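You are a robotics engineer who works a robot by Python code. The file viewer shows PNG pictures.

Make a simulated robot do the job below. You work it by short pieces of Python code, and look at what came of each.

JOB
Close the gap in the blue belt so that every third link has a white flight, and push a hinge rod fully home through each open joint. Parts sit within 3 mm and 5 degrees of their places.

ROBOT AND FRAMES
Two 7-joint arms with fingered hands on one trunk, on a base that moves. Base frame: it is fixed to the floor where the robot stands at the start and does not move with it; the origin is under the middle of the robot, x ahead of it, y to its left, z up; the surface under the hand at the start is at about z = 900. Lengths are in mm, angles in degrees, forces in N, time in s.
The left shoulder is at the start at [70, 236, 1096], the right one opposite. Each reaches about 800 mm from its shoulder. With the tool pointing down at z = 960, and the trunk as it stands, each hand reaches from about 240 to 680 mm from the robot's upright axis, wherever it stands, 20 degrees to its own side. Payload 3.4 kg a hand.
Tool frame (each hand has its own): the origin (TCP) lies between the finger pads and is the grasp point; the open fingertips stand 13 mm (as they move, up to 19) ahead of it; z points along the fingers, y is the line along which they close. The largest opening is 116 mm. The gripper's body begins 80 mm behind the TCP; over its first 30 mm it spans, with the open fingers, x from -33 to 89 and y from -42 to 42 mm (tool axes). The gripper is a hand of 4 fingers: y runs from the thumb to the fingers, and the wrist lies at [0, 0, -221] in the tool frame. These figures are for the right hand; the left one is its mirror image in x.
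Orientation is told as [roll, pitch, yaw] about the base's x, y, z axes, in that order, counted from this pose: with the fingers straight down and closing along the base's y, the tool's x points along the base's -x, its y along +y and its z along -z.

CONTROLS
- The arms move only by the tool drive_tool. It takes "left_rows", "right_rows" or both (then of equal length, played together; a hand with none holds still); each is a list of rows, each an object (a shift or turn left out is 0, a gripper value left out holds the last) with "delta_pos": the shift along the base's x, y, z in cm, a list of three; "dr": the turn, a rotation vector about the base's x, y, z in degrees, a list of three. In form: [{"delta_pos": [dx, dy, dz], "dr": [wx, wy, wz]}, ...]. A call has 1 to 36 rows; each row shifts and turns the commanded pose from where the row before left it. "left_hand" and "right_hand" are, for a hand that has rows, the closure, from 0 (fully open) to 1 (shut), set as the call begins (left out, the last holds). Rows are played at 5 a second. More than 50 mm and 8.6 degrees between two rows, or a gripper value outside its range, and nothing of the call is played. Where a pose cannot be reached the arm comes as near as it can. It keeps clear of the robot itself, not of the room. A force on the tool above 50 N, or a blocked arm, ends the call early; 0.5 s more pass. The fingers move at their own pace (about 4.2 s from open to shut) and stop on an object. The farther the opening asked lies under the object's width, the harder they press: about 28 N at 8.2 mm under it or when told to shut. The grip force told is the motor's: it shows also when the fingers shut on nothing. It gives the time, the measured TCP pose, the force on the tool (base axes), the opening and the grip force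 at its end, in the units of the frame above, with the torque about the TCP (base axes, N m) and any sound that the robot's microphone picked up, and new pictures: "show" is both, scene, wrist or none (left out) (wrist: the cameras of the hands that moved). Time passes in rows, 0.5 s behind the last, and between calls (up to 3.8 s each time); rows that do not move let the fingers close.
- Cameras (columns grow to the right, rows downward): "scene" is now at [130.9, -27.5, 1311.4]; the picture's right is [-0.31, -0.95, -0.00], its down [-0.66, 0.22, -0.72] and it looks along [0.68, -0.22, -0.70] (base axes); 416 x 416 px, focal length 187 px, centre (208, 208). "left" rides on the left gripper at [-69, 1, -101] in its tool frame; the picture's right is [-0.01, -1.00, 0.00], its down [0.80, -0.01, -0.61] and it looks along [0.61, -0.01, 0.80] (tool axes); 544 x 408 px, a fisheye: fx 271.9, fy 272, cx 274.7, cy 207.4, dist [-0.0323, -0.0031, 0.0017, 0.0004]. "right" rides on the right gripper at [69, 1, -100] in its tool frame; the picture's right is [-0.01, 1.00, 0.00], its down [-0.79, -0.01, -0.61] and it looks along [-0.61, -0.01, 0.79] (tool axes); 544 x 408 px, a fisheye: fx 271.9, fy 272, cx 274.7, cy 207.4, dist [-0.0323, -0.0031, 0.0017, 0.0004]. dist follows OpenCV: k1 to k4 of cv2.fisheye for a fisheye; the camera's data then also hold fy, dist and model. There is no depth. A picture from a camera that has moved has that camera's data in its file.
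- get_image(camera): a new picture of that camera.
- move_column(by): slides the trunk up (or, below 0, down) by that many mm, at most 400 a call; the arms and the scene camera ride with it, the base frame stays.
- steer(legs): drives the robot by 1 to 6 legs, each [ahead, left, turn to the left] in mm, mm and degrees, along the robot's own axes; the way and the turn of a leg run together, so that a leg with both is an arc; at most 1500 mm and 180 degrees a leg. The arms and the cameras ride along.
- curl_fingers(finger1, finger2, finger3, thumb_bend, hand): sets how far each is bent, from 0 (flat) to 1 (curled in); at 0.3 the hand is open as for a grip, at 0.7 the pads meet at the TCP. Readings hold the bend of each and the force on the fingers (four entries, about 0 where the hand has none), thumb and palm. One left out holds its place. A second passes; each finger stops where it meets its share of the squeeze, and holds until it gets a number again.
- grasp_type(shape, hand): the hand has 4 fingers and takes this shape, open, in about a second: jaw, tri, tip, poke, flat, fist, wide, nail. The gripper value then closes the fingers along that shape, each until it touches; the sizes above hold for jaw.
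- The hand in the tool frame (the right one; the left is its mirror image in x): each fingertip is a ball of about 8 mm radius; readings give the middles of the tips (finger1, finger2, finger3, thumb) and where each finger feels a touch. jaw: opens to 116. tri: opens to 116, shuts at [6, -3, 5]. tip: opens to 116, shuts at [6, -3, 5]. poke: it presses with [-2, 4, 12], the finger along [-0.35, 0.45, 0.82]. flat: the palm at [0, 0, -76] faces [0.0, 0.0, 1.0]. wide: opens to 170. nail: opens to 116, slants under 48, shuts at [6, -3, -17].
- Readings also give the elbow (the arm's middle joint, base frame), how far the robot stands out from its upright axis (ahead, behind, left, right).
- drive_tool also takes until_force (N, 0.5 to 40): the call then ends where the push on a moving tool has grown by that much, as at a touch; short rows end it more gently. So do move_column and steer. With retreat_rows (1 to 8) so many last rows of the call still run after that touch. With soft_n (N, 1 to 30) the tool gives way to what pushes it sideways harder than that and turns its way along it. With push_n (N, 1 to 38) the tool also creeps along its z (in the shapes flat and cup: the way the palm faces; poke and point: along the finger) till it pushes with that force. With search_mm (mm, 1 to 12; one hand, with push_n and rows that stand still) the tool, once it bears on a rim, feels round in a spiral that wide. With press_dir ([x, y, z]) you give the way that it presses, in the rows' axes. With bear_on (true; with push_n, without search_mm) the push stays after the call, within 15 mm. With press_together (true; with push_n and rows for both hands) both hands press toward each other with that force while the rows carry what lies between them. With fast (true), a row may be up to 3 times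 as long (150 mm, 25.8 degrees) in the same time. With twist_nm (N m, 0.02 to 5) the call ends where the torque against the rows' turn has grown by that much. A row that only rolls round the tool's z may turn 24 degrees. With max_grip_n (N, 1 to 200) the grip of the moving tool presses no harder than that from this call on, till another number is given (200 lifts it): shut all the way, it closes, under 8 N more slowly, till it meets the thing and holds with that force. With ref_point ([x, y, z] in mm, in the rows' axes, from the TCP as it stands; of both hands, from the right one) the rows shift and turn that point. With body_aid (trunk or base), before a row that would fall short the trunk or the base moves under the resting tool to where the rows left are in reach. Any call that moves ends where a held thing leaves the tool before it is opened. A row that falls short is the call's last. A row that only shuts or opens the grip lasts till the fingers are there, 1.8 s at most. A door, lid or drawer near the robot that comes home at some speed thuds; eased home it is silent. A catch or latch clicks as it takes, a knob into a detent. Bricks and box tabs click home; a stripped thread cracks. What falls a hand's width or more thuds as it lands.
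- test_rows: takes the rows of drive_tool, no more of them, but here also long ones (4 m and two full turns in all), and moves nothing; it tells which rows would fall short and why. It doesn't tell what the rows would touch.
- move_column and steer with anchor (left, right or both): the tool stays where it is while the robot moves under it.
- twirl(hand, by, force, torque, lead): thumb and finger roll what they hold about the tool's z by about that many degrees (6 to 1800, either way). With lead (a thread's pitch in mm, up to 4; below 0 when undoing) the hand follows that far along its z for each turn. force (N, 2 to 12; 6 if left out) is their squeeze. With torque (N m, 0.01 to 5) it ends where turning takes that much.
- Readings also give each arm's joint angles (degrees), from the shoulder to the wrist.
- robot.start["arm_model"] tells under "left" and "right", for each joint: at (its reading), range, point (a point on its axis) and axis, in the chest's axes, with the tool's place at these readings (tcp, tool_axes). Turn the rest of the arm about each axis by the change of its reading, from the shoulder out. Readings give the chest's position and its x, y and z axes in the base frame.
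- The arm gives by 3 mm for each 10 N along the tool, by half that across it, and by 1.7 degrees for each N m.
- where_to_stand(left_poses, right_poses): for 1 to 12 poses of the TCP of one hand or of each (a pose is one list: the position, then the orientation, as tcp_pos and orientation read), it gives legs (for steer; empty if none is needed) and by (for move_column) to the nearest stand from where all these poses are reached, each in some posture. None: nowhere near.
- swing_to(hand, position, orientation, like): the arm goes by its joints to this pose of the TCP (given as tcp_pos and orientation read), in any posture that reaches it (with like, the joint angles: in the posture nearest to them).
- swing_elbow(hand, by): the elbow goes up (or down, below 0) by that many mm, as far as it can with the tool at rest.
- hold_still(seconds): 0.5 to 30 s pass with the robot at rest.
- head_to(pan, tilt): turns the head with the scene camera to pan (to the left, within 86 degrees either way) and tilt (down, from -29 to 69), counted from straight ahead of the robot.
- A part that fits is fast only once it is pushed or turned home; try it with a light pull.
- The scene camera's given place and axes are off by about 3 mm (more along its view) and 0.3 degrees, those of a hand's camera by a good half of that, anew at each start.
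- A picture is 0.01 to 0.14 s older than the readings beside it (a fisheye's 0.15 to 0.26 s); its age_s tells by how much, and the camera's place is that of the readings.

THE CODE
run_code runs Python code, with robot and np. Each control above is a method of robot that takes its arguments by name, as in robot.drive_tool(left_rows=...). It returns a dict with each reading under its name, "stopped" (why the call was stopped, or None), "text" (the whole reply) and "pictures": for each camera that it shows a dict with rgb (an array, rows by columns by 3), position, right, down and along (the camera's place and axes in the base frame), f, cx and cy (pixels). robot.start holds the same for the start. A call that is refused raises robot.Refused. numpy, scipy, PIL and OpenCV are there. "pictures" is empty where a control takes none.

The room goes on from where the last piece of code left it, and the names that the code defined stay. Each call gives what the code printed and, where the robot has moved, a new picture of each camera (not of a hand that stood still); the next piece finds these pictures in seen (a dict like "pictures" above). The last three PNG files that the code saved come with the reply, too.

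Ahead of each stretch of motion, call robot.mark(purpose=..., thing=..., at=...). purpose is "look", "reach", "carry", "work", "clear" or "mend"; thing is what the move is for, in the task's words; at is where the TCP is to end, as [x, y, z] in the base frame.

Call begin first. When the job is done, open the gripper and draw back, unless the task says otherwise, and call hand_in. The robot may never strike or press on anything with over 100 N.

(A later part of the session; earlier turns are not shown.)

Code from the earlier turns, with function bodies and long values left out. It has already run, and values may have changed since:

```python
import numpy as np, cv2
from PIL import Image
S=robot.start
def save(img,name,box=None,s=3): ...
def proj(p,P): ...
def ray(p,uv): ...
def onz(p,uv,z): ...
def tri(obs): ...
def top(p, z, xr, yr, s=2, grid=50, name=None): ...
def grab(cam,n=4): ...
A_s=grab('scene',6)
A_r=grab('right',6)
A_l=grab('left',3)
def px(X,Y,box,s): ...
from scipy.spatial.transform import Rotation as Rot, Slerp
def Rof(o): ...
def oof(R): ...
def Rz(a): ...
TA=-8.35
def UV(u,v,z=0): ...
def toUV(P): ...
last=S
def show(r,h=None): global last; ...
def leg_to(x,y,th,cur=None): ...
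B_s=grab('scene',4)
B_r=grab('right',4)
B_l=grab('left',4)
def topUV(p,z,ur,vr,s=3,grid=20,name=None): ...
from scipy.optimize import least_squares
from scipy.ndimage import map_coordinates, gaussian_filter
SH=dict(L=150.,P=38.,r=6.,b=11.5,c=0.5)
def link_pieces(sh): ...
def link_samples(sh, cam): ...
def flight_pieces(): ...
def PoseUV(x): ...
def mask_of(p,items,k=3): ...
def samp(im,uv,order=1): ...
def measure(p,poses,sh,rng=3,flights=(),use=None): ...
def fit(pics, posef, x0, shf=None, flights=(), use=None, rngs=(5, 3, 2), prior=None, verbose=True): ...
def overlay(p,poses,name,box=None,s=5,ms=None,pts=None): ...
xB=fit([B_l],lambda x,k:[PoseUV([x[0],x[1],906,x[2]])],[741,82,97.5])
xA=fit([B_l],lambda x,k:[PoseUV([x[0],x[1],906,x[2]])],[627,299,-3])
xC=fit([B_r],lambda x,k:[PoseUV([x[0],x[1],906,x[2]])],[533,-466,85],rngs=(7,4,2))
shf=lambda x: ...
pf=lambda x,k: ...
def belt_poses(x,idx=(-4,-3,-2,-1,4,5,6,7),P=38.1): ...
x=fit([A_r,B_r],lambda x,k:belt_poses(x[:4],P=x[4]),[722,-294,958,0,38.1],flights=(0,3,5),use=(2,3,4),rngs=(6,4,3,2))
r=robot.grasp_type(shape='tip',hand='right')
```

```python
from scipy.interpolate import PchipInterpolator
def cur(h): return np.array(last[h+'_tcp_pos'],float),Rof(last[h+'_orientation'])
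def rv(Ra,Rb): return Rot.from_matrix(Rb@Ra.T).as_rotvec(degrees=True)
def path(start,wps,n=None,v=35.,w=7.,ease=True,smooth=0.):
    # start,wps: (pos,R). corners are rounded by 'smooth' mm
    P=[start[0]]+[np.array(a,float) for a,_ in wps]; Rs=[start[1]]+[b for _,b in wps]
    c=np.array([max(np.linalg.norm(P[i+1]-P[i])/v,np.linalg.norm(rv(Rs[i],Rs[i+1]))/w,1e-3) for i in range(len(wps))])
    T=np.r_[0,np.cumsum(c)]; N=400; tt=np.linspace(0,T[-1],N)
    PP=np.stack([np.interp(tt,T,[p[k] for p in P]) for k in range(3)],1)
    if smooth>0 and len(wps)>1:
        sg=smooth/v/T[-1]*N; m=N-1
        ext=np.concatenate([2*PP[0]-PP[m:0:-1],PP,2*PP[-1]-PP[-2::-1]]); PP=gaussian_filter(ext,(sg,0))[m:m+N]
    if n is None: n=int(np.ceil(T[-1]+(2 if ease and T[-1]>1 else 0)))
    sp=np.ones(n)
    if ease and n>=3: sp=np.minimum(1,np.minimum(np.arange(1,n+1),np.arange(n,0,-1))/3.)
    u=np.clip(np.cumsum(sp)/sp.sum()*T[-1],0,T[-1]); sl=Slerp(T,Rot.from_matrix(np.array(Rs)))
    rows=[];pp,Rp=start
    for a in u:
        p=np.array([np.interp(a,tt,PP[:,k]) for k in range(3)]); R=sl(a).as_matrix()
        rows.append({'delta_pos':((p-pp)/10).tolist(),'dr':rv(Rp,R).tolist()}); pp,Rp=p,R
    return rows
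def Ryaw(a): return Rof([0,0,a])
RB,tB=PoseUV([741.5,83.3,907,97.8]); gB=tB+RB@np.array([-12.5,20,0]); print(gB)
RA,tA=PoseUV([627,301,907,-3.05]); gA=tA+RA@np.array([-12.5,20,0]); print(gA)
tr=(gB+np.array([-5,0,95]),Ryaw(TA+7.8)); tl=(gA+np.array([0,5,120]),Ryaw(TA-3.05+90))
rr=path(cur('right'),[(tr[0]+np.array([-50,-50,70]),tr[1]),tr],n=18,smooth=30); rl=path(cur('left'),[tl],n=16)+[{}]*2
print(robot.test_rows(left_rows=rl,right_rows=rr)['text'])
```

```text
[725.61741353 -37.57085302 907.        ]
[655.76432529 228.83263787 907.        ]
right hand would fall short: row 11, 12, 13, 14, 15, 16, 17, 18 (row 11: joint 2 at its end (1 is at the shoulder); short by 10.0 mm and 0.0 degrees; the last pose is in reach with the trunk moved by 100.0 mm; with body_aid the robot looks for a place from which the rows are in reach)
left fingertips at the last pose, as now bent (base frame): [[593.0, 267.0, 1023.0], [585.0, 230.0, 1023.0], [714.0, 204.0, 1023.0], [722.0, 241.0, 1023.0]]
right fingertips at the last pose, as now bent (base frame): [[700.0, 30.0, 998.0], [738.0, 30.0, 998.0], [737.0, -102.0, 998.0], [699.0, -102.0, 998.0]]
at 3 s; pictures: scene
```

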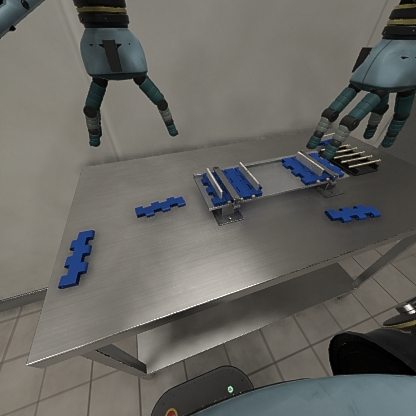

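```python
AM=S['arm_model']
def fk(h,q,full=False):
    m=AM[h]; R=np.eye(3); t=np.zeros(3); pts=[]
    for i in range(7):
        a=np.array(m['axis'][i]); a/=np.linalg.norm(a); p=np.array(m['point'][i]); pts.append(R@p+t)
        Ri=Rot.from_rotvec(a*np.radians(q[i]-m['at'][i])).as_matrix()
        t=t+R@(p-Ri@p); R=R@Ri
    o=(R@np.array(m['tcp'])+t, R@np.array(m['tool_axes']).T)
    return o+(pts,) if full else o
def chest(stand=None):
    if stand is None: return np.array(last['chest position']),np.array(last['chest axes']).T
    u,v,th,z=stand; R=Rz(TA+th); return UV(u,v,z)+R@np.array([2,-2.5,0]),R
def fkw(h,q,stand=None):
    c,Rc=chest(stand); p,R,pts=fk(h,q,True); return c+Rc@p,Rc@R,[c+Rc@a for a in pts]
def ik(h,pos,R,q0=None,stand=None,wq=0.):
    c,Rc=chest(stand); p=Rc.T@(np.array(pos)-c); Rt=Rc.T@R; rg=np.array(AM[h]['range']); mid=rg.mean(1); hw=(rg[:,1]-rg[:,0])/2
    q0=np.clip(np.array(last[h+'_joint angles'] if q0 is None else q0,float),rg[:,0]+.5,rg[:,1]-.5)
    def f(q):
        a,b=fk(h,q); return np.r_[a-p,3*rv(b,Rt),.7*((q-mid)/hw)**3,wq*(q-q0)]
    s=least_squares(f,q0,bounds=(rg[:,0],rg[:,1]),max_nfev=60)
    return s.x,np.linalg.norm(s.fun[:6])
print(fkw('right',last['right_joint angles'])[0],last['right_tcp_pos'])
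q=[60,20,-30,50,0,80,0]
for nm,p,R in [('preB',tr[0],tr[1]),('B',gB+[0,0,7],tr[1]),('overP1',UV(731,-280,1010),Ryaw(TA+90)),('P1',UV(731,-257,965),Ryaw(TA+90)),('P2',UV(731,-295,965),Ryaw(TA+90)),('C',UV(511,-472,914),Ryaw(TA-7))]:
    q,e=ik('right',p,R,q); print(nm,q.round(),round(e,1),'elbow',fkw('right',q)[2][3].round())
q=None
for nm,p,R in [('preA',tl[0],tl[1]),('A',gA+[0,0,7],tl[1])]:
    q,e=ik('left',p,R,q); print(nm,q.round(),round(e,1),'elbow',fkw('left',q)[2][3].round())
print(robot.where_to_stand(right_poses=[list(tr[0])+[0,0,-.5],list(gB+[0,0,7])+[0,0,-.5],list(UV(731,-257,965))+[0,0,82],list(UV(731,-295,965))+[0,0,82]])['text'])
```

```text
[ 467.7528225  -333.57733347 1166.04113243] [470.7, -336.1, 1165.3]
preB [ 112.    5. -105.   53.  -65.   94.  128.] 0.0 elbow [ 464. -200. 1192.]
B [ 101.    7. -102.   57.  -74.   87.  131.] 0.0 elbow [ 476. -212. 1143.]
overP1 [ 113.   44. -106.   55.  -77.  100.   10.] 0.0 elbow [ 384. -364. 1173.]
P1 [ 108.   46. -103.   63.  -79.   95.   16.] 0.0 elbow [ 383. -372. 1153.]
P2 [ 107.   48. -103.   58.  -80.   96.   10.] 0.0 elbow [ 379. -376. 1150.]
C [ 63. 101. -61.  93. -85.  93.  90.] 0.0 elbow [ 152. -435. 1119.]
preA [ 123.   51. -104.  100.  -68.   98.   45.] 0.0 elbow [ 470.  469. 1195.]
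A [ 105.   55. -101.  108.  -81.   89.   49.] 0.0 elbow [ 482.  479. 1136.]
legs: [[0.0, 0.0, 30.0]]
by: 0.0
at 3 s; pictures: scene
```

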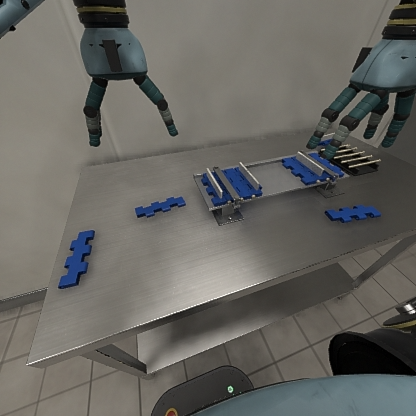

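```python
robot.mark(purpose='reach',thing='plain blue link',at=[float(a) for a in gA+[0,0,7]])
r=robot.grasp_type(shape='tip',hand='left'); last=r
tl=(gA+np.array([0,5,85]),Ryaw(TA-3.05+90))
rl=path(cur('left'),[tl],n=16)
r=robot.drive_tool(left_rows=rl,left_hand=0.72); show(r); print(r['left_bend'])
```

```text
t 8.4 stopped: None | base [174.0, 77.2, -8.3] chest [175.5, 76.0, 1095.9]
  left [655.5, 234.3, 991.9] [-0.2, 0.1, 78.7] F [-0.1, -0.1, 0.2] M [0.0, -0.01, 0.0] w 32.4 g 0.0 
    ff [0.0, 0.0, 0.1, 0.1, 0.0, 0.1] tips [[-19.0, 24.6, 4.1], [18.7, 23.7, 4.7], [19.4, -23.6, 3.8], [-19.1, -24.0, 4.9]] 
    q [134.8, 49.2, -123.6, 104.9, -62.9, 85.9, 43.1]
  right [470.7, -335.7, 1166.2] [0.0, 0.0, -8.3] F [-0.3, -0.2, 0.3] M [-0.02, -0.02, -0.01] w 116.0 g 0.1 
    ff [0.0, 0.1, 0.1, 0.0, 0.0, 0.1] tips [[18.7, 66.3, 5.3], [-19.0, 65.8, 5.5], [-18.9, -65.7, 5.0], [18.4, -65.2, 5.2]] 
    q [8.5, 133.4, 16.0, 97.2, -42.1, 104.6, 106.8]
   left joints allow a turn about the tool's z of [220.0, -130.0]
[0.59, 0.59, 0.59, 0.59]
at 8 s; pictures: scene, left
```

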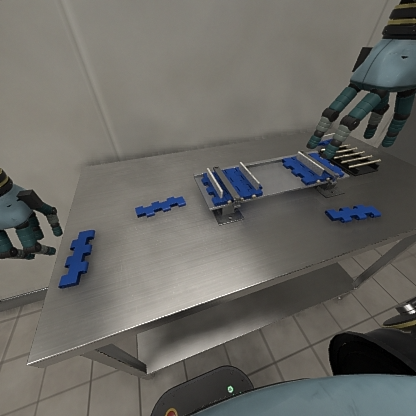

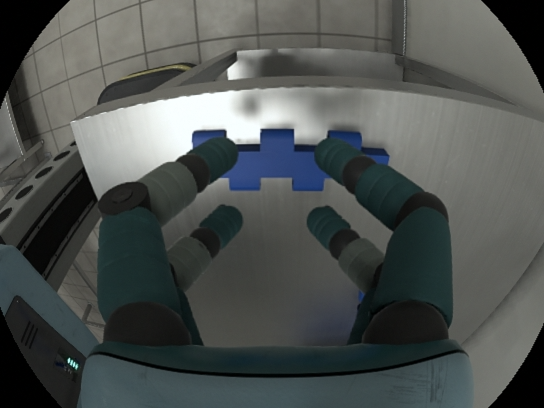

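```python
C_l=grab('left',4); C_s=grab('scene',3)
def toolplane(p,h,uv,x):
    c,R=cur(h); o=R.T@(p['position']-c); d=R.T@ray(p,uv); return o+d*(x-o[0])/d[0]
for uv in [(330,156),(357,172),(385,192),(422,215),(408,335),(222,155),(195,171),(123,205)]: print(uv,toolplane(C_l,'left',uv,-19).round(1))
c,R=cur('left'); print(R.T@(C_l['position']-c))
tips=[c+R@np.array(a) for a in last['left_fingertips']]
x=fit([C_l],lambda x,k:[PoseUV(x)],[627,301,907,-3])
x2=fit([C_l],lambda x,k:[PoseUV([x[0],x[1],907,x[2]])],[627,301,-3])
overlay(C_l,[PoseUV(x)],'a.png',(150,100,430,280),5,ms=fit.ms[0],pts=tips)
save(C_s['rgb'],'b.png',(0,150,130,310),6)
```

```text
(330, 156) [-19.  -23.8  -2.2]
(357, 172) [-19.  -32.1 -15. ]
(385, 192) [-19.  -39.1 -28.3]
(422, 215) [-19.  -48.5 -41.1]
(408, 335) [-19.  -28.6 -80.9]
(222, 155) [-19.   20.8  -1.8]
(195, 171) [-19.   29.1 -14.9]
(123, 205) [-19.   50.6 -36.5]
[ -67.9138563    -0.72022432 -101.81679331]
fit [628.23 298.02 907.94  -3.17] sd [0.04 0.08 0.15 0.05] n [91] rms 0.25
fit [628.23 297.59  -3.17] sd [0.06 0.05 0.07] n [90] rms 0.32
at 8 s; pictures: a.png, b.png
```

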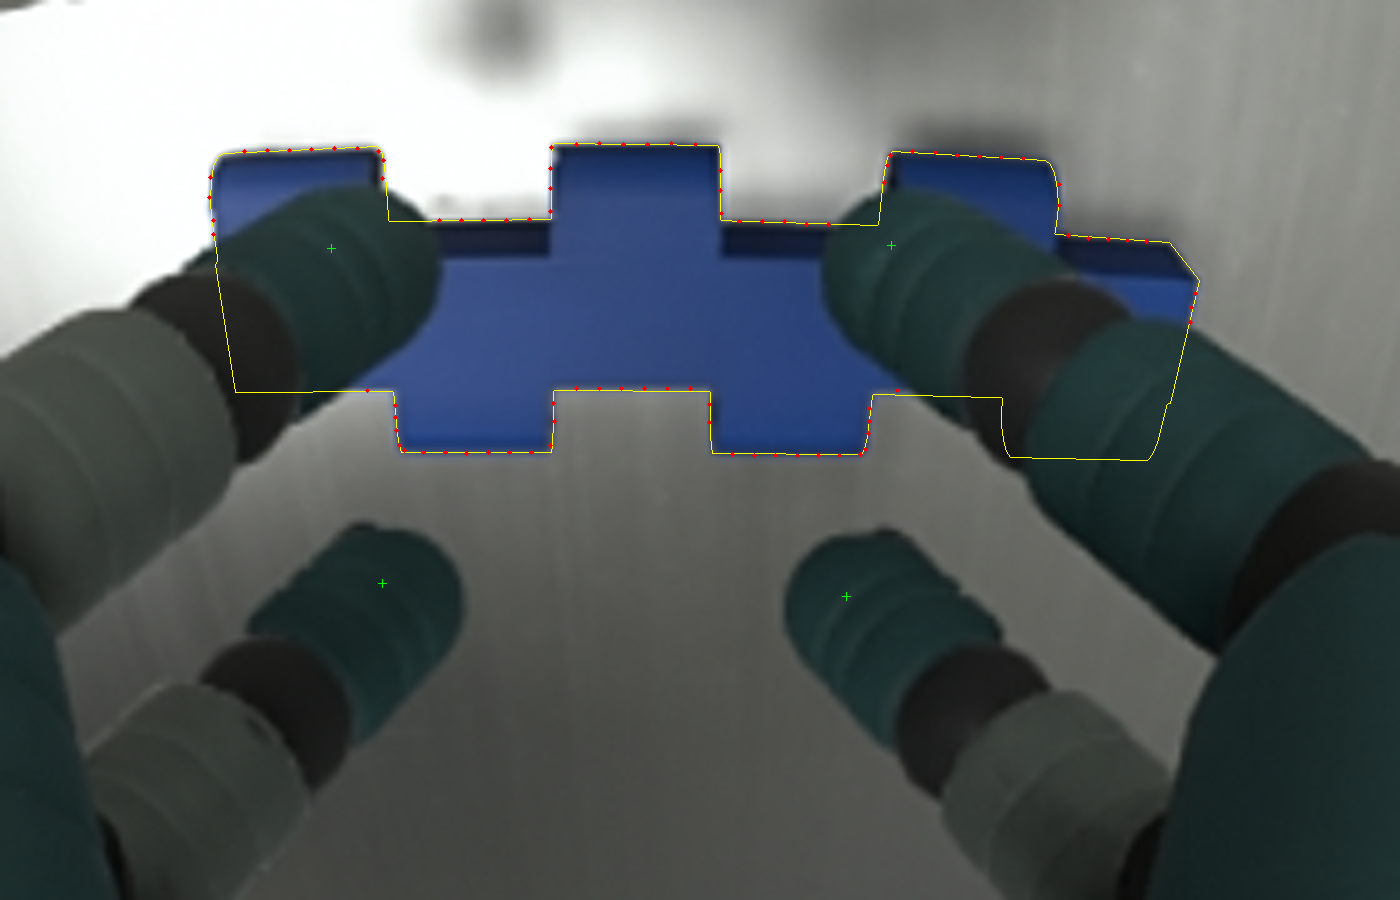

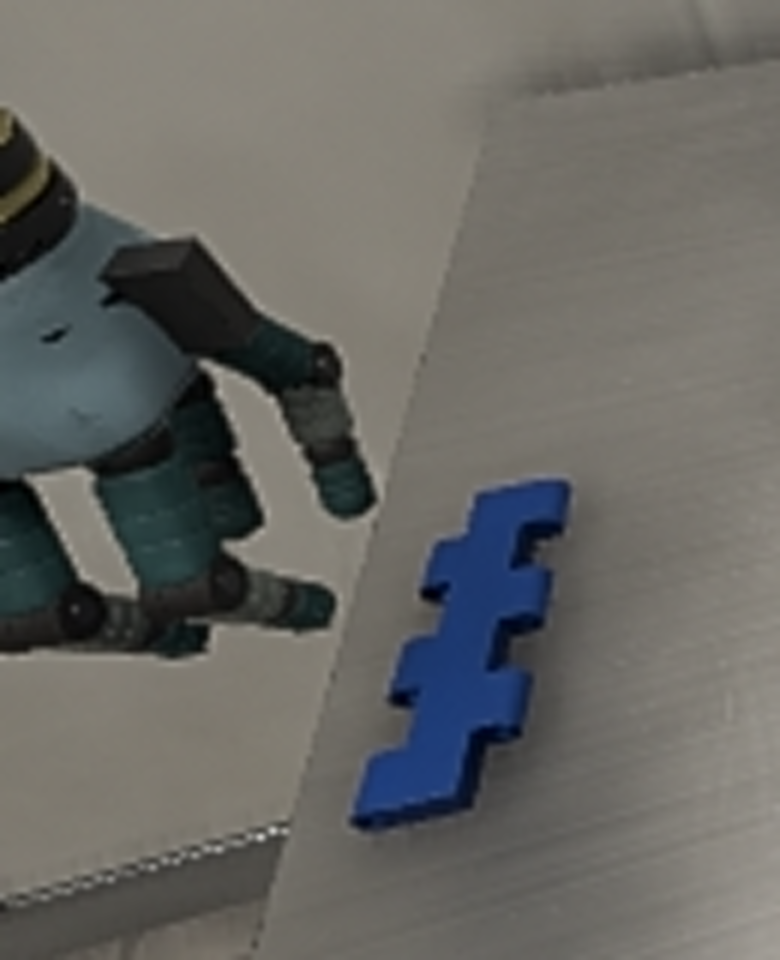

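```python
def camR(p): 
    M=np.stack([p['right'],p['down'],p['along']],1); u,_,vt=np.linalg.svd(M); return u@vt
def fit_tips(p,h,name=None,which=(0,1,2,3)):
    c,R=cur(h); im=p['rgb'].astype(float); out=[]; E=[]
    for i in which:
        a=np.array(last[h+'_fingertips'][i]); X=c+R@a; D=np.linalg.norm(X-p['position'])
        uv=proj(p,X); back=proj(p,X+R@np.array([0,np.sign(a[1])*5,-8]))-uv; a0=np.arctan2(-back[1],-back[0]); rp=272*8/D
        for rng in (7,3):
            pts=[]
            for an in a0+np.radians(np.linspace(-80,80,25)):
                n=np.array([np.cos(an),np.sin(an)]); ts=np.arange(rp-rng,rp+rng,.25)
                pr=np.stack([samp(im[...,k],uv+ts[:,None]*n,3) for k in range(3)],1); g=np.linalg.norm(pr[4:]-pr[:-4],axis=1)
                pts.append(uv+ts[2:-2][np.argmax(g)]*n)
            rs=np.array([ray(p,q) for q in pts]); rs/=np.linalg.norm(rs,axis=1)[:,None]
            f=lambda x:np.linalg.norm(np.cross(rs,ray(p,x[:2])*D),axis=1)-x[2]
            s=least_squares(f,[uv[0],uv[1],8],loss='soft_l1',f_scale=.2); uv=s.x[:2]; rp=272*s.x[2]/D
        Y=p['position']+ray(p,uv)*D; out.append(Y); E+=[(0,0,q) for q in pts]
        print(i,'read',a,'seen',(R.T@(Y-c)).round(2),'r %.2f'%s.x[2],'uv',uv.round(1))
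    if name: overlay(p,[],name,(150,100,430,280),5,ms=E,pts=out)
    return np.array(out)
tp=fit_tips(C_l,'left','a.png')
c,R=cur('left'); print(R.T@camR(C_l))
for p,pos,o in [(A_l,S['left_tcp_pos'],S['left_orientation']),(B_l,[663.7,-1.5,1178.3],[0.1,0.1,-8.4]),(C_l,last['left_tcp_pos'],last['left_orientation']),(A_r,S['right_tcp_pos'],S['right_orientation']),(B_r,[470.9,-336.0,1166.7],[0,0,-8.3])]:
    print((Rof(o).T@(p['position']-pos)).round(2),Rot.from_matrix(Rof(o).T@camR(p)).as_euler('xyz',degrees=True).round(2))
```

```text
0 read [-19.   24.6   4.1] seen [-17.84  25.29   3.39] r 10.25 uv [214.2 152.3]
1 read [18.7 23.7  4.7] seen [20.53 23.99  3.12] r 8.55 uv [225.4 220.9]
2 read [ 19.4 -23.6   3.8] seen [ 20.37 -25.67   2.53] r 8.43 uv [322.9 221.8]
3 read [-19.1 -24.    4.9] seen [-16.1  -30.4    1.86] r 12.50 uv [342.5 158.4]
[[-0.00556132  0.79641293  0.60472764]
 [-0.99998436 -0.00478369 -0.00289625]
 [ 0.00058622 -0.60473429  0.79642708]]
[ -70.3     0.25 -101.3 ] [-37.46   0.12 -90.43]
[ -69.12   -0.2  -101.02] [-37.33  -0.03 -90.67]
[ -67.91   -0.72 -101.82] [-37.21  -0.03 -90.32]
[  68.88   -0.1  -100.28] [-37.49   0.12  90.55]
[ 70.29  -0.35 -99.7 ] [-37.26   0.14  90.5 ]
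at 8 s; pictures: a.png
```

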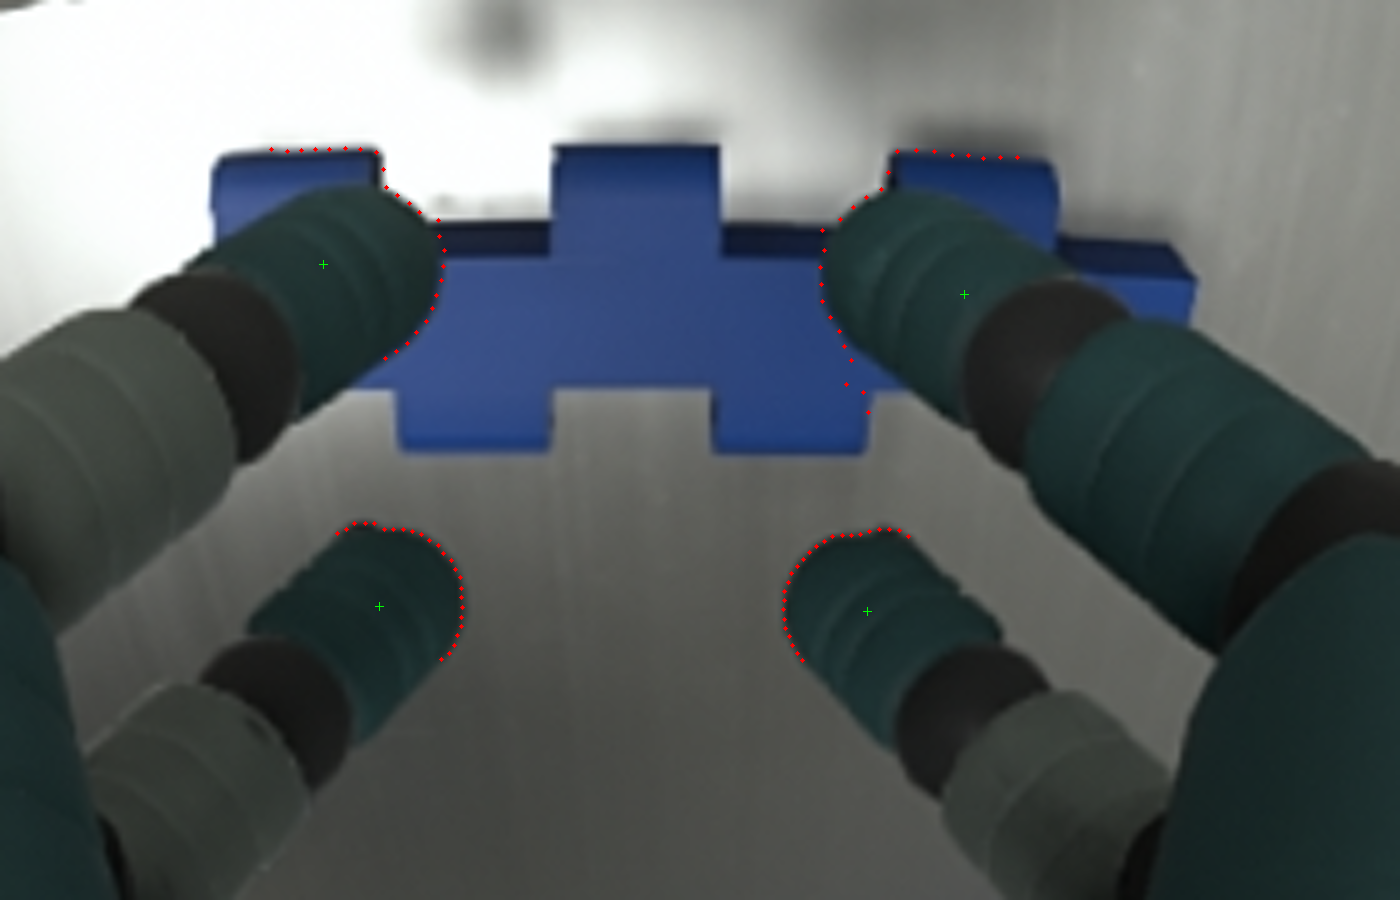

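```python
C_r=grab('right',2)
for a,b in ((B_r,C_r),(B_s,C_s)): print(a['position'],b['position'],a['along'],b['along'],a['right'],b['right'])
x=fit([C_r],lambda x,k:belt_poses(x),[716,-294,960,0],flights=(0,3,5),use=(2,3,4))
print(last['text'])
save(C_s['rgb'],'a.png',(290,100,416,200),9)
```

```text
[ 401.3 -326.2 1266.4] [ 402.2 -324.9 1266.5] [ 0.5986 -0.0906 -0.7958] [ 0.5989 -0.0916 -0.7955] [0.1529 0.9882 0.0025] [0.1534 0.9881 0.0017]
[ 299.2   30.2 1311.5] [ 299.9   32.  1310.9] [ 0.6429 -0.3192 -0.6962] [ 0.6426 -0.3201 -0.6961] [-0.4457 -0.8952 -0.0011] [-0.4457 -0.8952  0.0003]
fit [ 717.38 -294.15  960.78    0.15] sd [0.15 0.05 0.18 0.03] n [155] rms 0.21
time_s: 8.4
left_tcp_pos: [655.5, 234.3, 991.9]
left_orientation: [-0.2, 0.1, 78.7]
left_force: [-0.1, -0.1, 0.2]
left_moment: [0.0, -0.01, 0.0]
left_gripper_width: 32.4
left_grip_force: 0.0
left_shape: tip
left_bend: [0.59, 0.59, 0.59, 0.59]
left_finger forces: [0.0, 0.0, 0.1, 0.1, 0.0, 0.1]
left_fingertips: [[-19.0, 24.6, 4.1], [18.7, 23.7, 4.7], [19.4, -23.6, 3.8], [-19.1, -24.0, 4.9]]
left_joint angles: [134.8, 49.2, -123.6, 104.9, -62.9, 85.9, 43.1]
left_elbow: [454.3, 469.5, 1225.0]
right_tcp_pos: [470.7, -335.7, 1166.2]
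right_orientation: [0.0, 0.0, -8.3]
right_force: [-0.3, -0.2, 0.3]
right_moment: [-0.02, -0.02, -0.01]
right_gripper_width: 116.0
right_grip_force: 0.1
right_shape: tip
right_bend: [0.3, 0.3, 0.3, 0.3]
right_finger forces: [0.0, 0.1, 0.1, 0.0, 0.0, 0.1]
right_fingertips: [[18.7, 66.3, 5.3], [-19.0, 65.8, 5.5], [-18.9, -65.7, 5.0], [18.4, -65.2, 5.2]]
right_joint angles: [8.5, 133.4, 16.0, 97.2, -42.1, 104.6, 106.8]
right_elbow: [179.1, -357.4, 1290.9]
left joints allow a turn about the tool's z of: [220.0, -130.0]
trunk travel left (down, up): [-602.0, 338.0]
robot x, y, heading: [174.0, 77.2, -8.3]
stands out: [514.0, 263.0, 503.0, 503.0]
chest position: [175.5, 76.0, 1095.9]
chest axes: [[0.9896, -0.1441, -0.002], [0.1441, 0.9896, 0.0003], [0.0019, -0.0006, 1.0]]
head pan, tilt: [-18.2, 44.0]
at 8 s; pictures: a.png
```

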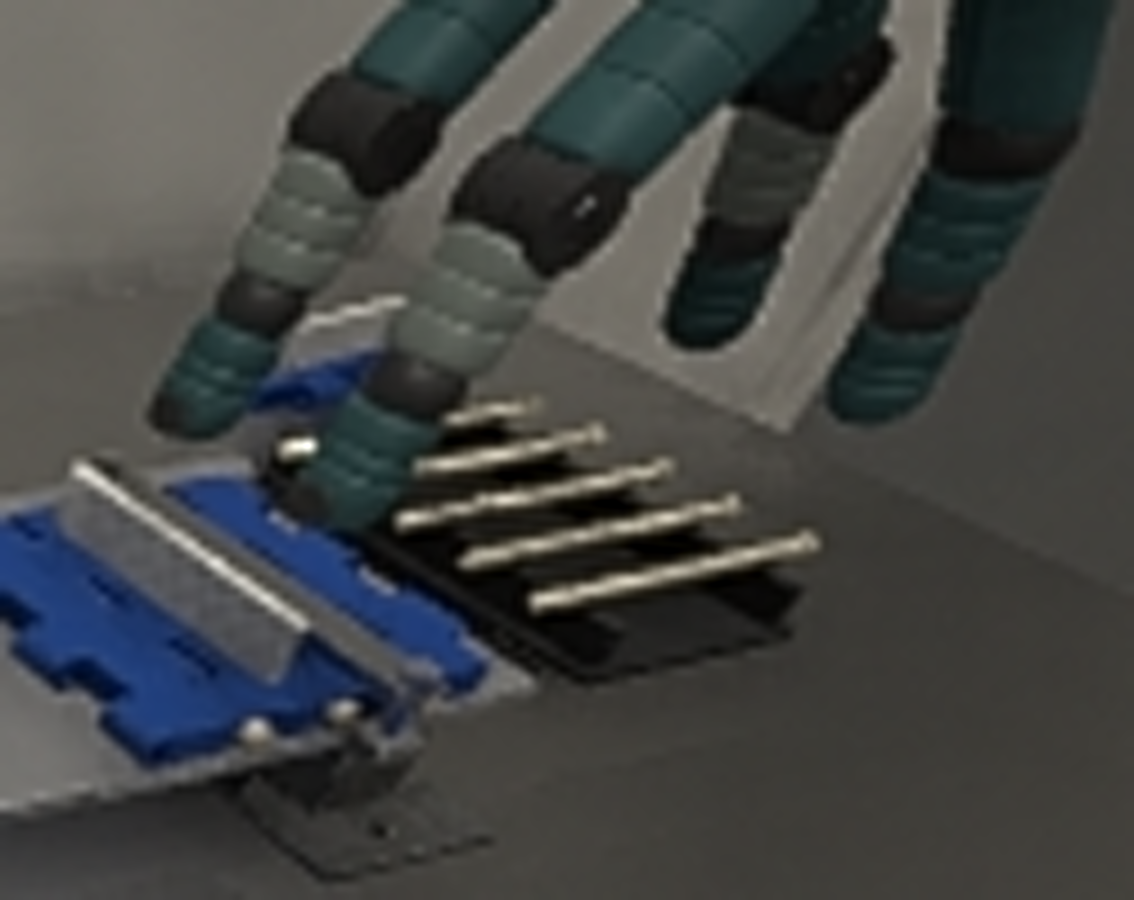

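```python
CT={'left':(np.array([-69.3,0.8,-101.2]),Rot.from_euler('xyz',[-37.33,0.02,-90.3],degrees=True).as_matrix()),
    'right':(np.array([69.4,0.5,-100.]),Rot.from_euler('xyz',[-37.37,0.13,90.52],degrees=True).as_matrix())}
def own(p,h,pose=None):
    c,R=cur(h) if pose is None else pose; p=dict(p); M=R@CT[h][1]
    p.update(position=c+R@CT[h][0],right=M[:,0],down=M[:,1],along=M[:,2],tcp=(c,R),hand=h); return p
def hcam(h,n=4): return own(grab(h,n),h)
def go(h,wps,grip=None,n=None,v=35.,w=7.,smooth=0.,ease=True,pad=0,test=False,quiet=False,**kw):
    rows=path(cur(h),wps,n,v,w,ease,smooth)+[{}]*pad
    if test: print(len(rows),robot.test_rows(**{h+'_rows':rows})['text']); return
    if grip is not None: kw[h+'_hand']=grip
    r=robot.drive_tool(**{h+'_rows':rows},**kw); show(r,h); return r
def mark(p,t,at): robot.mark(purpose=p,thing=t,at=[float(round(a,1)) for a in at])
xA=fit([own(C_l,'left')],lambda x,k:[PoseUV(x)],[627,299,907,-3])
RA,tA=PoseUV(xA); g=tA+RA@np.array([12.5,-39,0]); g[2]=934
mark('reach','plain blue link',[g[0],g[1],913])
go('left',[(g,Ryaw(TA+xA[3]+90))],grip=0.752,v=25)
print(g)
D_l=hcam('left'); xA2=fit([D_l],lambda x,k:[PoseUV(x)],xA); overlay(D_l,[PoseUV(xA2)],'a.png',ms=fit.ms[0])
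```

```text
fit [626.93 299.09 907.54  -3.22] sd [0.04 0.09 0.17 0.05] n [91] rms 0.27
t 10.0 stopped: None | base [174.0, 77.2, -8.3] chest [175.7, 75.6, 1095.9]
  left [665.6, 163.8, 935.7] [0.1, -0.2, 78.6] F [-0.3, 0.7, -0.4] M [0.05, 0.01, 0.01] w 28.2 g 0.0 
    ff [0.1, 0.0, 0.1, 0.0, 0.1, 0.0] tips [[-19.3, 22.1, 4.3], [19.3, 21.6, 4.2], [18.3, -22.1, 5.2], [-19.4, -22.0, 4.7]] 
    q [124.8, 36.6, -122.3, 100.5, -64.5, 76.7, 49.8]
   left joints allow a turn about the tool's z of [220.0, -130.0]
[668.13811746 164.16049428 934.        ]
Traceback (most recent call last):
  File "code17", line 19, in <module>
    D_l=hcam('left'); xA2=fit([D_l],lambda x,k:[PoseUV(x)],xA); overlay(D_l,[PoseUV(xA2)],'a.png',ms=fit.ms[0])
                          ~~~^^^^^^^^^^^^^^^^^^^^^^^^^^^^^^^^^
  File "code8", line 84, in fit
    s=least_squares(res,x,loss='soft_l1',f_scale=.3,diff_step=None,x_scale=1.); x=s.x
  File "code8", line 83, in res
    return np.concatenate(o)
           ~~~~~~~~~~~~~~^^^
ValueError: need at least one array to concatenate
at 10 s; pictures: scene, left
```

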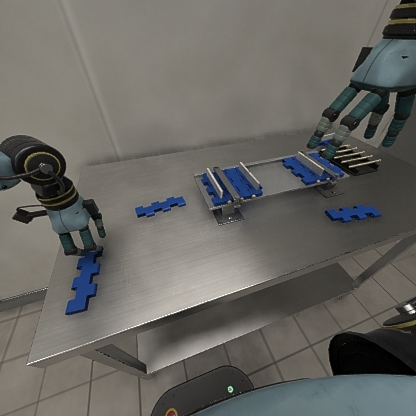

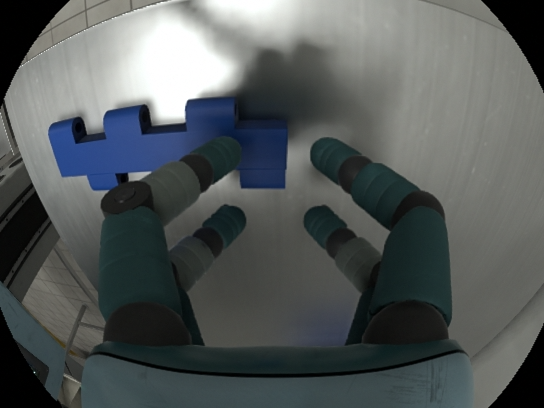

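```python
print(last['text'])
D_s=grab('scene',4)
topUV(D_l,914,(460,720),(170,370),4,name='a.png')
d=np.abs(D_s['rgb'].astype(int)-C_s['rgb']).astype(np.uint8)
save(np.concatenate([D_s['rgb'][120:340],np.clip(d[120:340].astype(int)*3,0,255).astype(np.uint8)]),'b.png',None,3)
```

```text
time_s: 10.0
left_tcp_pos: [665.6, 163.8, 935.7]
left_orientation: [0.1, -0.2, 78.6]
left_force: [-0.3, 0.7, -0.4]
left_moment: [0.05, 0.01, 0.01]
left_gripper_width: 28.2
left_grip_force: 0.0
left_shape: tip
left_bend: [0.6, 0.6, 0.6, 0.6]
left_finger forces: [0.1, 0.0, 0.1, 0.0, 0.1, 0.0]
left_fingertips: [[-19.3, 22.1, 4.3], [19.3, 21.6, 4.2], [18.3, -22.1, 5.2], [-19.4, -22.0, 4.7]]
left_joint angles: [124.8, 36.6, -122.3, 100.5, -64.5, 76.7, 49.8]
left_elbow: [497.9, 413.3, 1215.0]
right_tcp_pos: [470.7, -336.1, 1166.2]
right_orientation: [0.0, 0.0, -8.3]
right_force: [0.1, -0.4, 0.6]
right_moment: [0.0, 0.02, -0.01]
right_gripper_width: 116.0
right_grip_force: 0.1
right_shape: tip
right_bend: [0.3, 0.3, 0.3, 0.3]
right_finger forces: [0.0, 0.1, 0.0, 0.0, 0.0, 0.0]
right_fingertips: [[18.7, 66.3, 5.3], [-19.0, 65.8, 5.5], [-18.9, -65.7, 5.0], [18.4, -65.2, 5.2]]
right_joint angles: [8.6, 133.4, 16.0, 97.3, -42.1, 104.6, 106.8]
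right_elbow: [179.1, -357.4, 1290.9]
left joints allow a turn about the tool's z of: [220.0, -130.0]
trunk travel left (down, up): [-602.0, 338.0]
robot x, y, heading: [174.0, 77.2, -8.3]
stands out: [534.0, 263.0, 454.0, 503.0]
chest position: [175.7, 75.6, 1095.9]
chest axes: [[0.9896, -0.1442, -0.0022], [0.1442, 0.9896, 0.0006], [0.0021, -0.0009, 1.0]]
head pan, tilt: [-18.2, 44.0]
at 10 s; pictures: a.png, b.png
```

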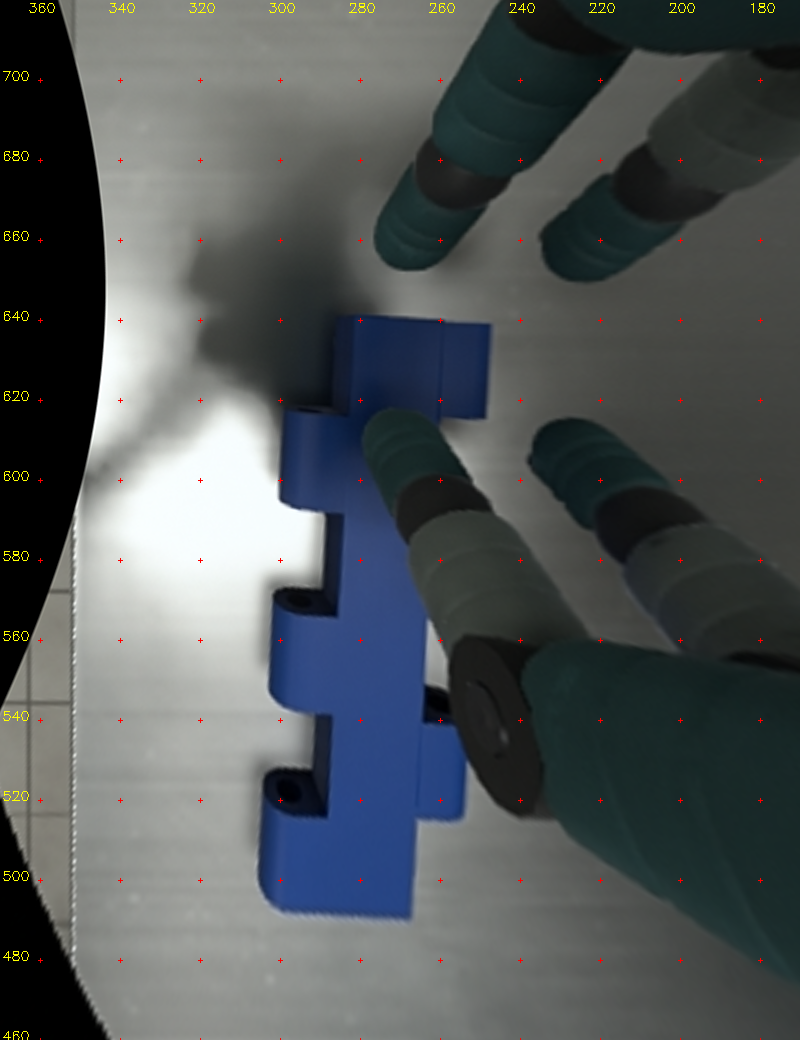

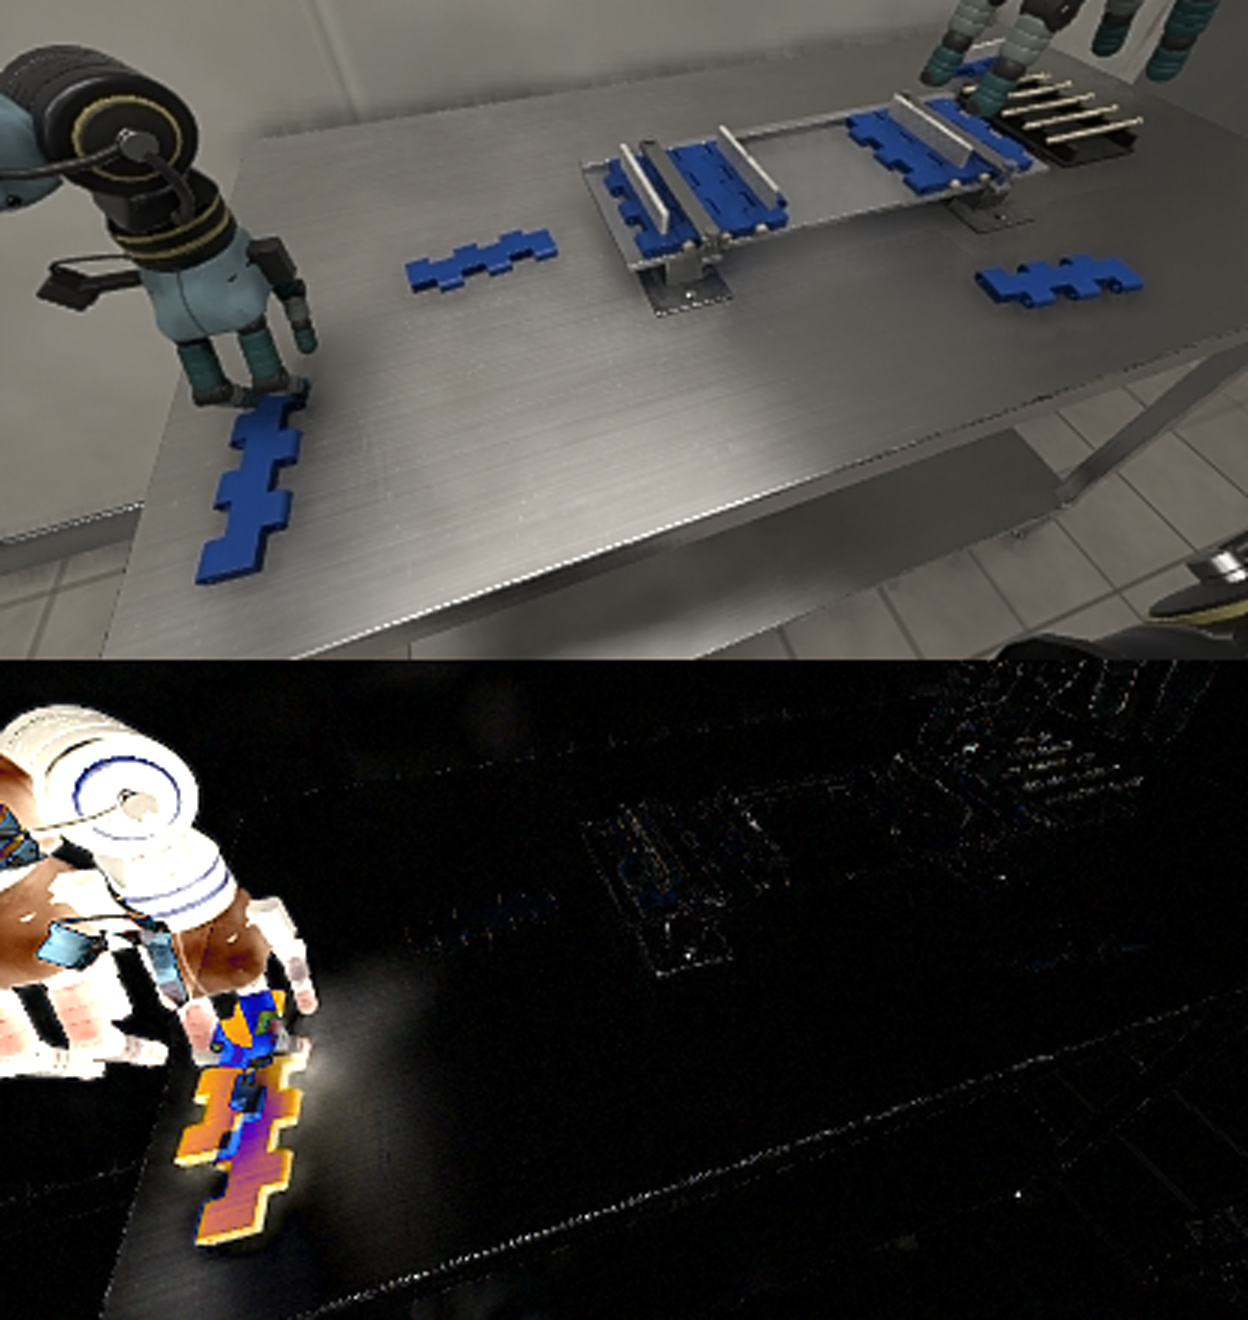

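```python
def tcp_from_cam(h):
    p=robot.get_image(camera=h)['pictures'][h]; R=camR(p)@CT[h][1].T; return p['position']-R@CT[h][0],oof(R)
print(tcp_from_cam('left'))
xA2=fit([D_l],lambda x,k:[PoseUV(x)],[565.5,276.5,907,-3],rngs=(7,4,2)); 
x=fit([D_l],lambda x,k:[PoseUV(x[:4])],list(xA2)+[38.1,7,11.3,.5],shf=lambda x:dict(L=150.5,P=x[4],r=x[5],b=x[6],c=x[7]))
save(D_l['rgb'],'a.png',(40,85,300,200),6)
fit([D_s],lambda x,k:[PoseUV([x[0],x[1],907,x[2]])],[565.5,276.5,-3])
```

```text
(array([665.41687186, 163.19802319, 937.2688829 ]), array([ 0.08694692, -0.27380973, 78.67213737]))
fit [565.73 274.28 907.1   -3.12] sd [0.03 0.03 0.06 0.03] n [89] rms 0.21
fit [565.74 274.34 907.29  -3.09  38.56   6.77  11.17   0.47] sd [0.03 0.04 0.09 0.02 0.19 0.1  0.05 0.03] n [90] rms 0.17
fit [565.04 274.42  -2.73] sd [0.07 0.06 0.08] n [98] rms 0.15
at 10 s; pictures: a.png
```

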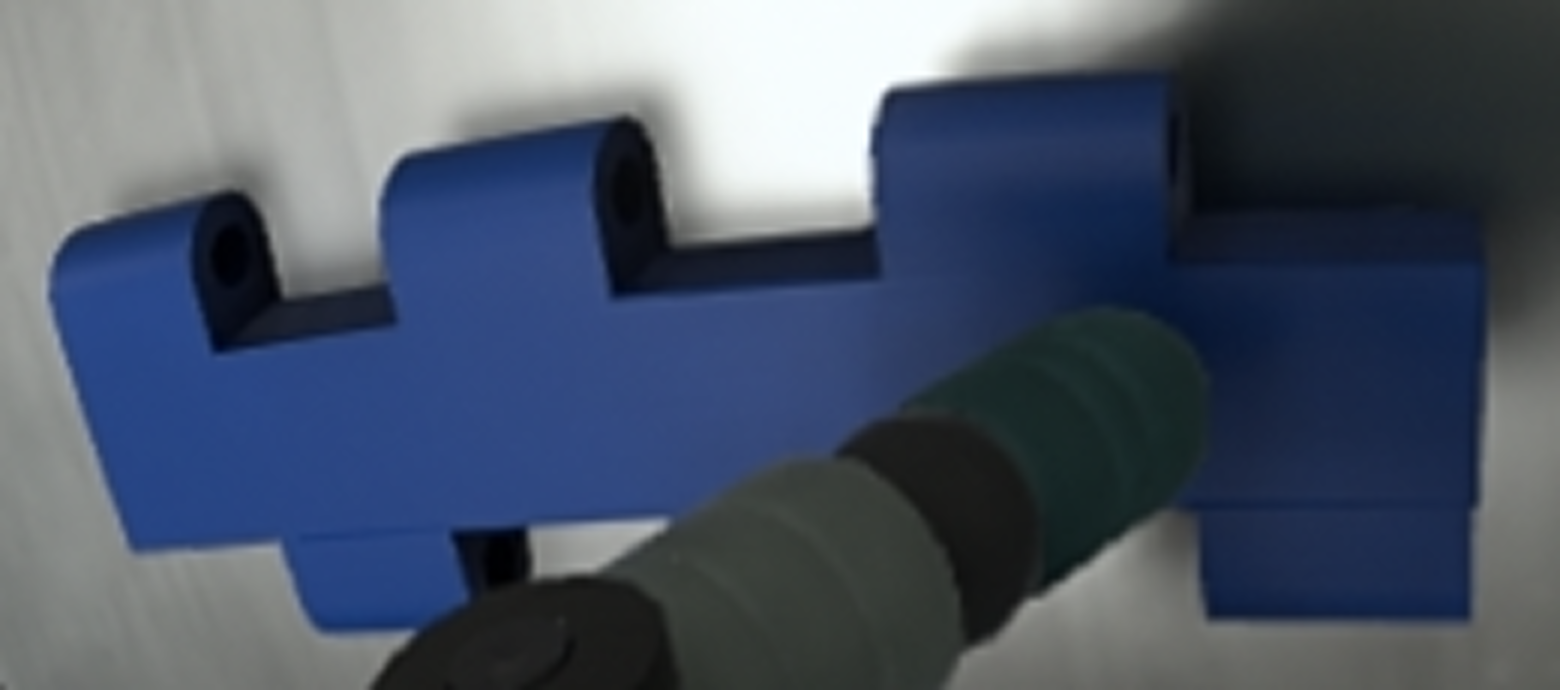

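```python
SH.update(b=11.2)
RA,tA=PoseUV(xA2); g=tA+RA@np.array([12.5,-39,0]); g[2]=931
mark('mend','plain blue link',[g[0],g[1],913])
go('left',[(g,Ryaw(TA+xA2[3]+90))],v=22)
print(g)
E_l=hcam('left'); xA3=fit([E_l],lambda x,k:[PoseUV(x)],xA2,rngs=(7,4,2)); overlay(E_l,[PoseUV(xA3)],'a.png',(70,20,470,260),3,ms=fit.ms[0])
def intool(pose,h):
    c,R=cur(h); return R.T@pose[0],R.T@(pose[1]-c)
def tips_in(pose,h):
    c,R=cur(h); return np.array([pose[0].T@(c+R@np.array(a)-pose[1]) for a in last[h+'_fingertips']]).round(1)
print(tips_in(PoseUV(xA3),'left')); print(tcp_from_cam('left'))
```

```text
t 11.5 stopped: None | base [174.0, 77.2, -8.3] chest [175.5, 75.6, 1096.2]
  left [605.7, 148.5, 930.7] [-0.1, -0.2, 78.5] F [0.9, 0.4, 0.4] M [-0.02, -0.01, 0.0] w 28.2 g 0.1 
    ff [0.0, 0.0, 0.0, 0.0, 0.1, 0.0] tips [[-19.3, 22.1, 4.3], [19.3, 21.6, 4.2], [18.3, -22.1, 5.2], [-19.4, -22.0, 4.7]] 
    q [128.7, 38.1, -122.5, 114.1, -64.8, 73.5, 60.5]
   left joints allow a turn about the tool's z of [230.0, -120.0]
[604.0566297  148.50678643 931.        ]
fit [563.03 273.29 908.08  -3.23] sd [0.03 0.03 0.06 0.03] n [106] rms 0.27
[[ -5.3 -18.2  18.3]
 [ -4.7 -56.8  18.3]
 [ 39.  -55.8  17.4]
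 [ 38.8 -18.1  18. ]]
(array([605.85137504, 148.31926126, 931.30075422]), array([-0.09390402, -0.1662812 , 78.80611884]))
at 12 s; pictures: scene, left, a.png
```

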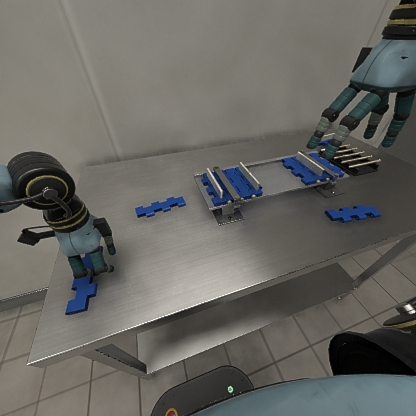

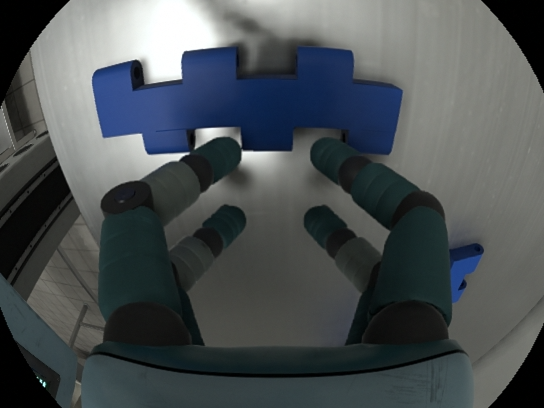

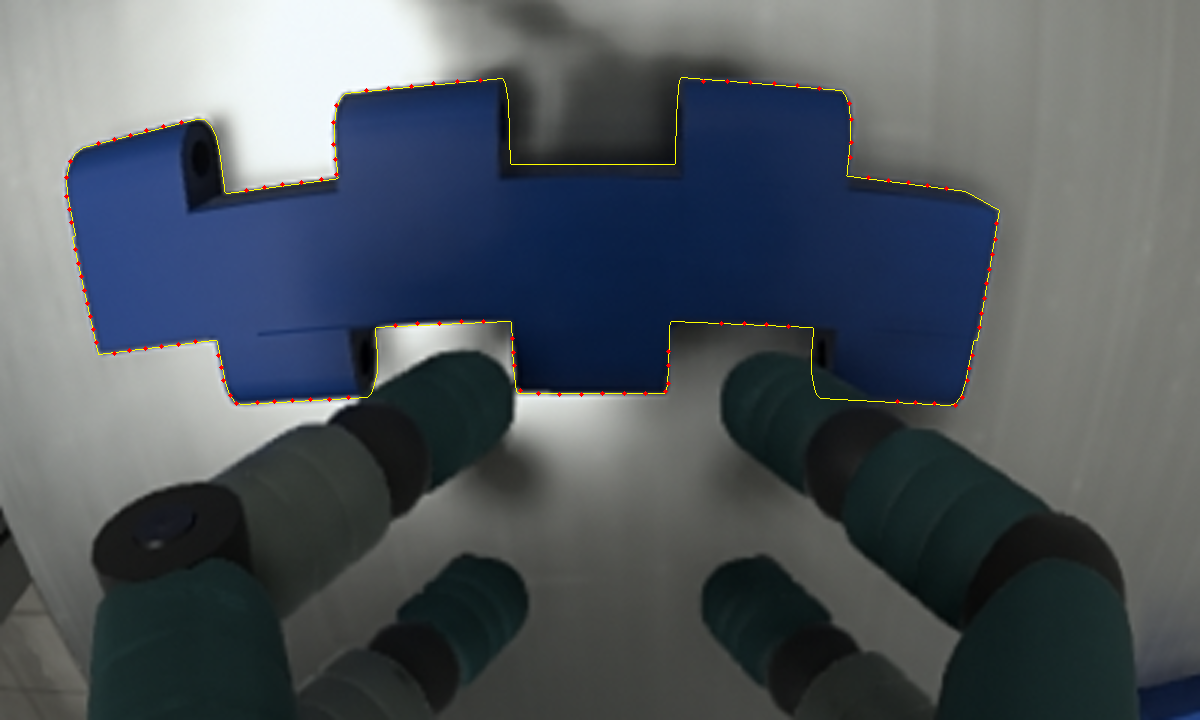

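```python
RA,tA=PoseUV(xA3); g=tA+RA@np.array([12.5,-39,0]); R=Ryaw(TA+xA3[3]+90)
mark('reach','plain blue link',[g[0],g[1],913.5])
go('left',[([g[0],g[1],928],R),([g[0],g[1],913.5],R)],v=5,until_force=3,smooth=1.5)
print(g)
E_l=hcam('left'); xA4=fit([E_l],lambda x,k:[PoseUV(x)],xA3,rngs=(7,4,2)); overlay(E_l,[PoseUV(xA4)],'a.png',(70,20,470,260),3,ms=fit.ms[0])
print(tips_in(PoseUV(xA4),'left')); print(tcp_from_cam('left'))
```

```text
t 13.1 stopped: None | base [174.0, 77.2, -8.3] chest [175.5, 75.6, 1096.2]
  left [599.9, 147.5, 913.6] [0.3, 0.2, 78.0] F [0.2, -0.9, 1.0] M [0.01, -0.01, 0.01] w 28.2 g 0.1 
    ff [0.1, 0.0, 0.0, 0.0, 1.3, 0.0] tips [[-19.3, 22.1, 4.3], [19.3, 21.6, 4.2], [18.3, -22.1, 5.2], [-19.4, -22.0, 4.7]] 
    q [127.2, 38.4, -123.3, 115.7, -66.6, 71.4, 61.2]
   left_touch [None, None, None, [-20.0, -23.9, 14.1]]
   left joints allow a turn about the tool's z of [230.0, -120.0]
[601.1602038  147.91233461 908.08332783]
fit [564.13 273.74 906.51  -3.23] sd [0.03 0.03 0.06 0.03] n [92] rms 0.29
[[-11.7 -20.7   2.8]
 [-11.5 -59.3   3.1]
 [ 32.2 -58.6   1.8]
 [ 32.4 -20.9   2.2]]
(array([600.65149252, 146.0451146 , 914.30713459]), array([ 0.19414266,  0.17263582, 78.31581018]))
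at 13 s; pictures: scene, left, a.png
```

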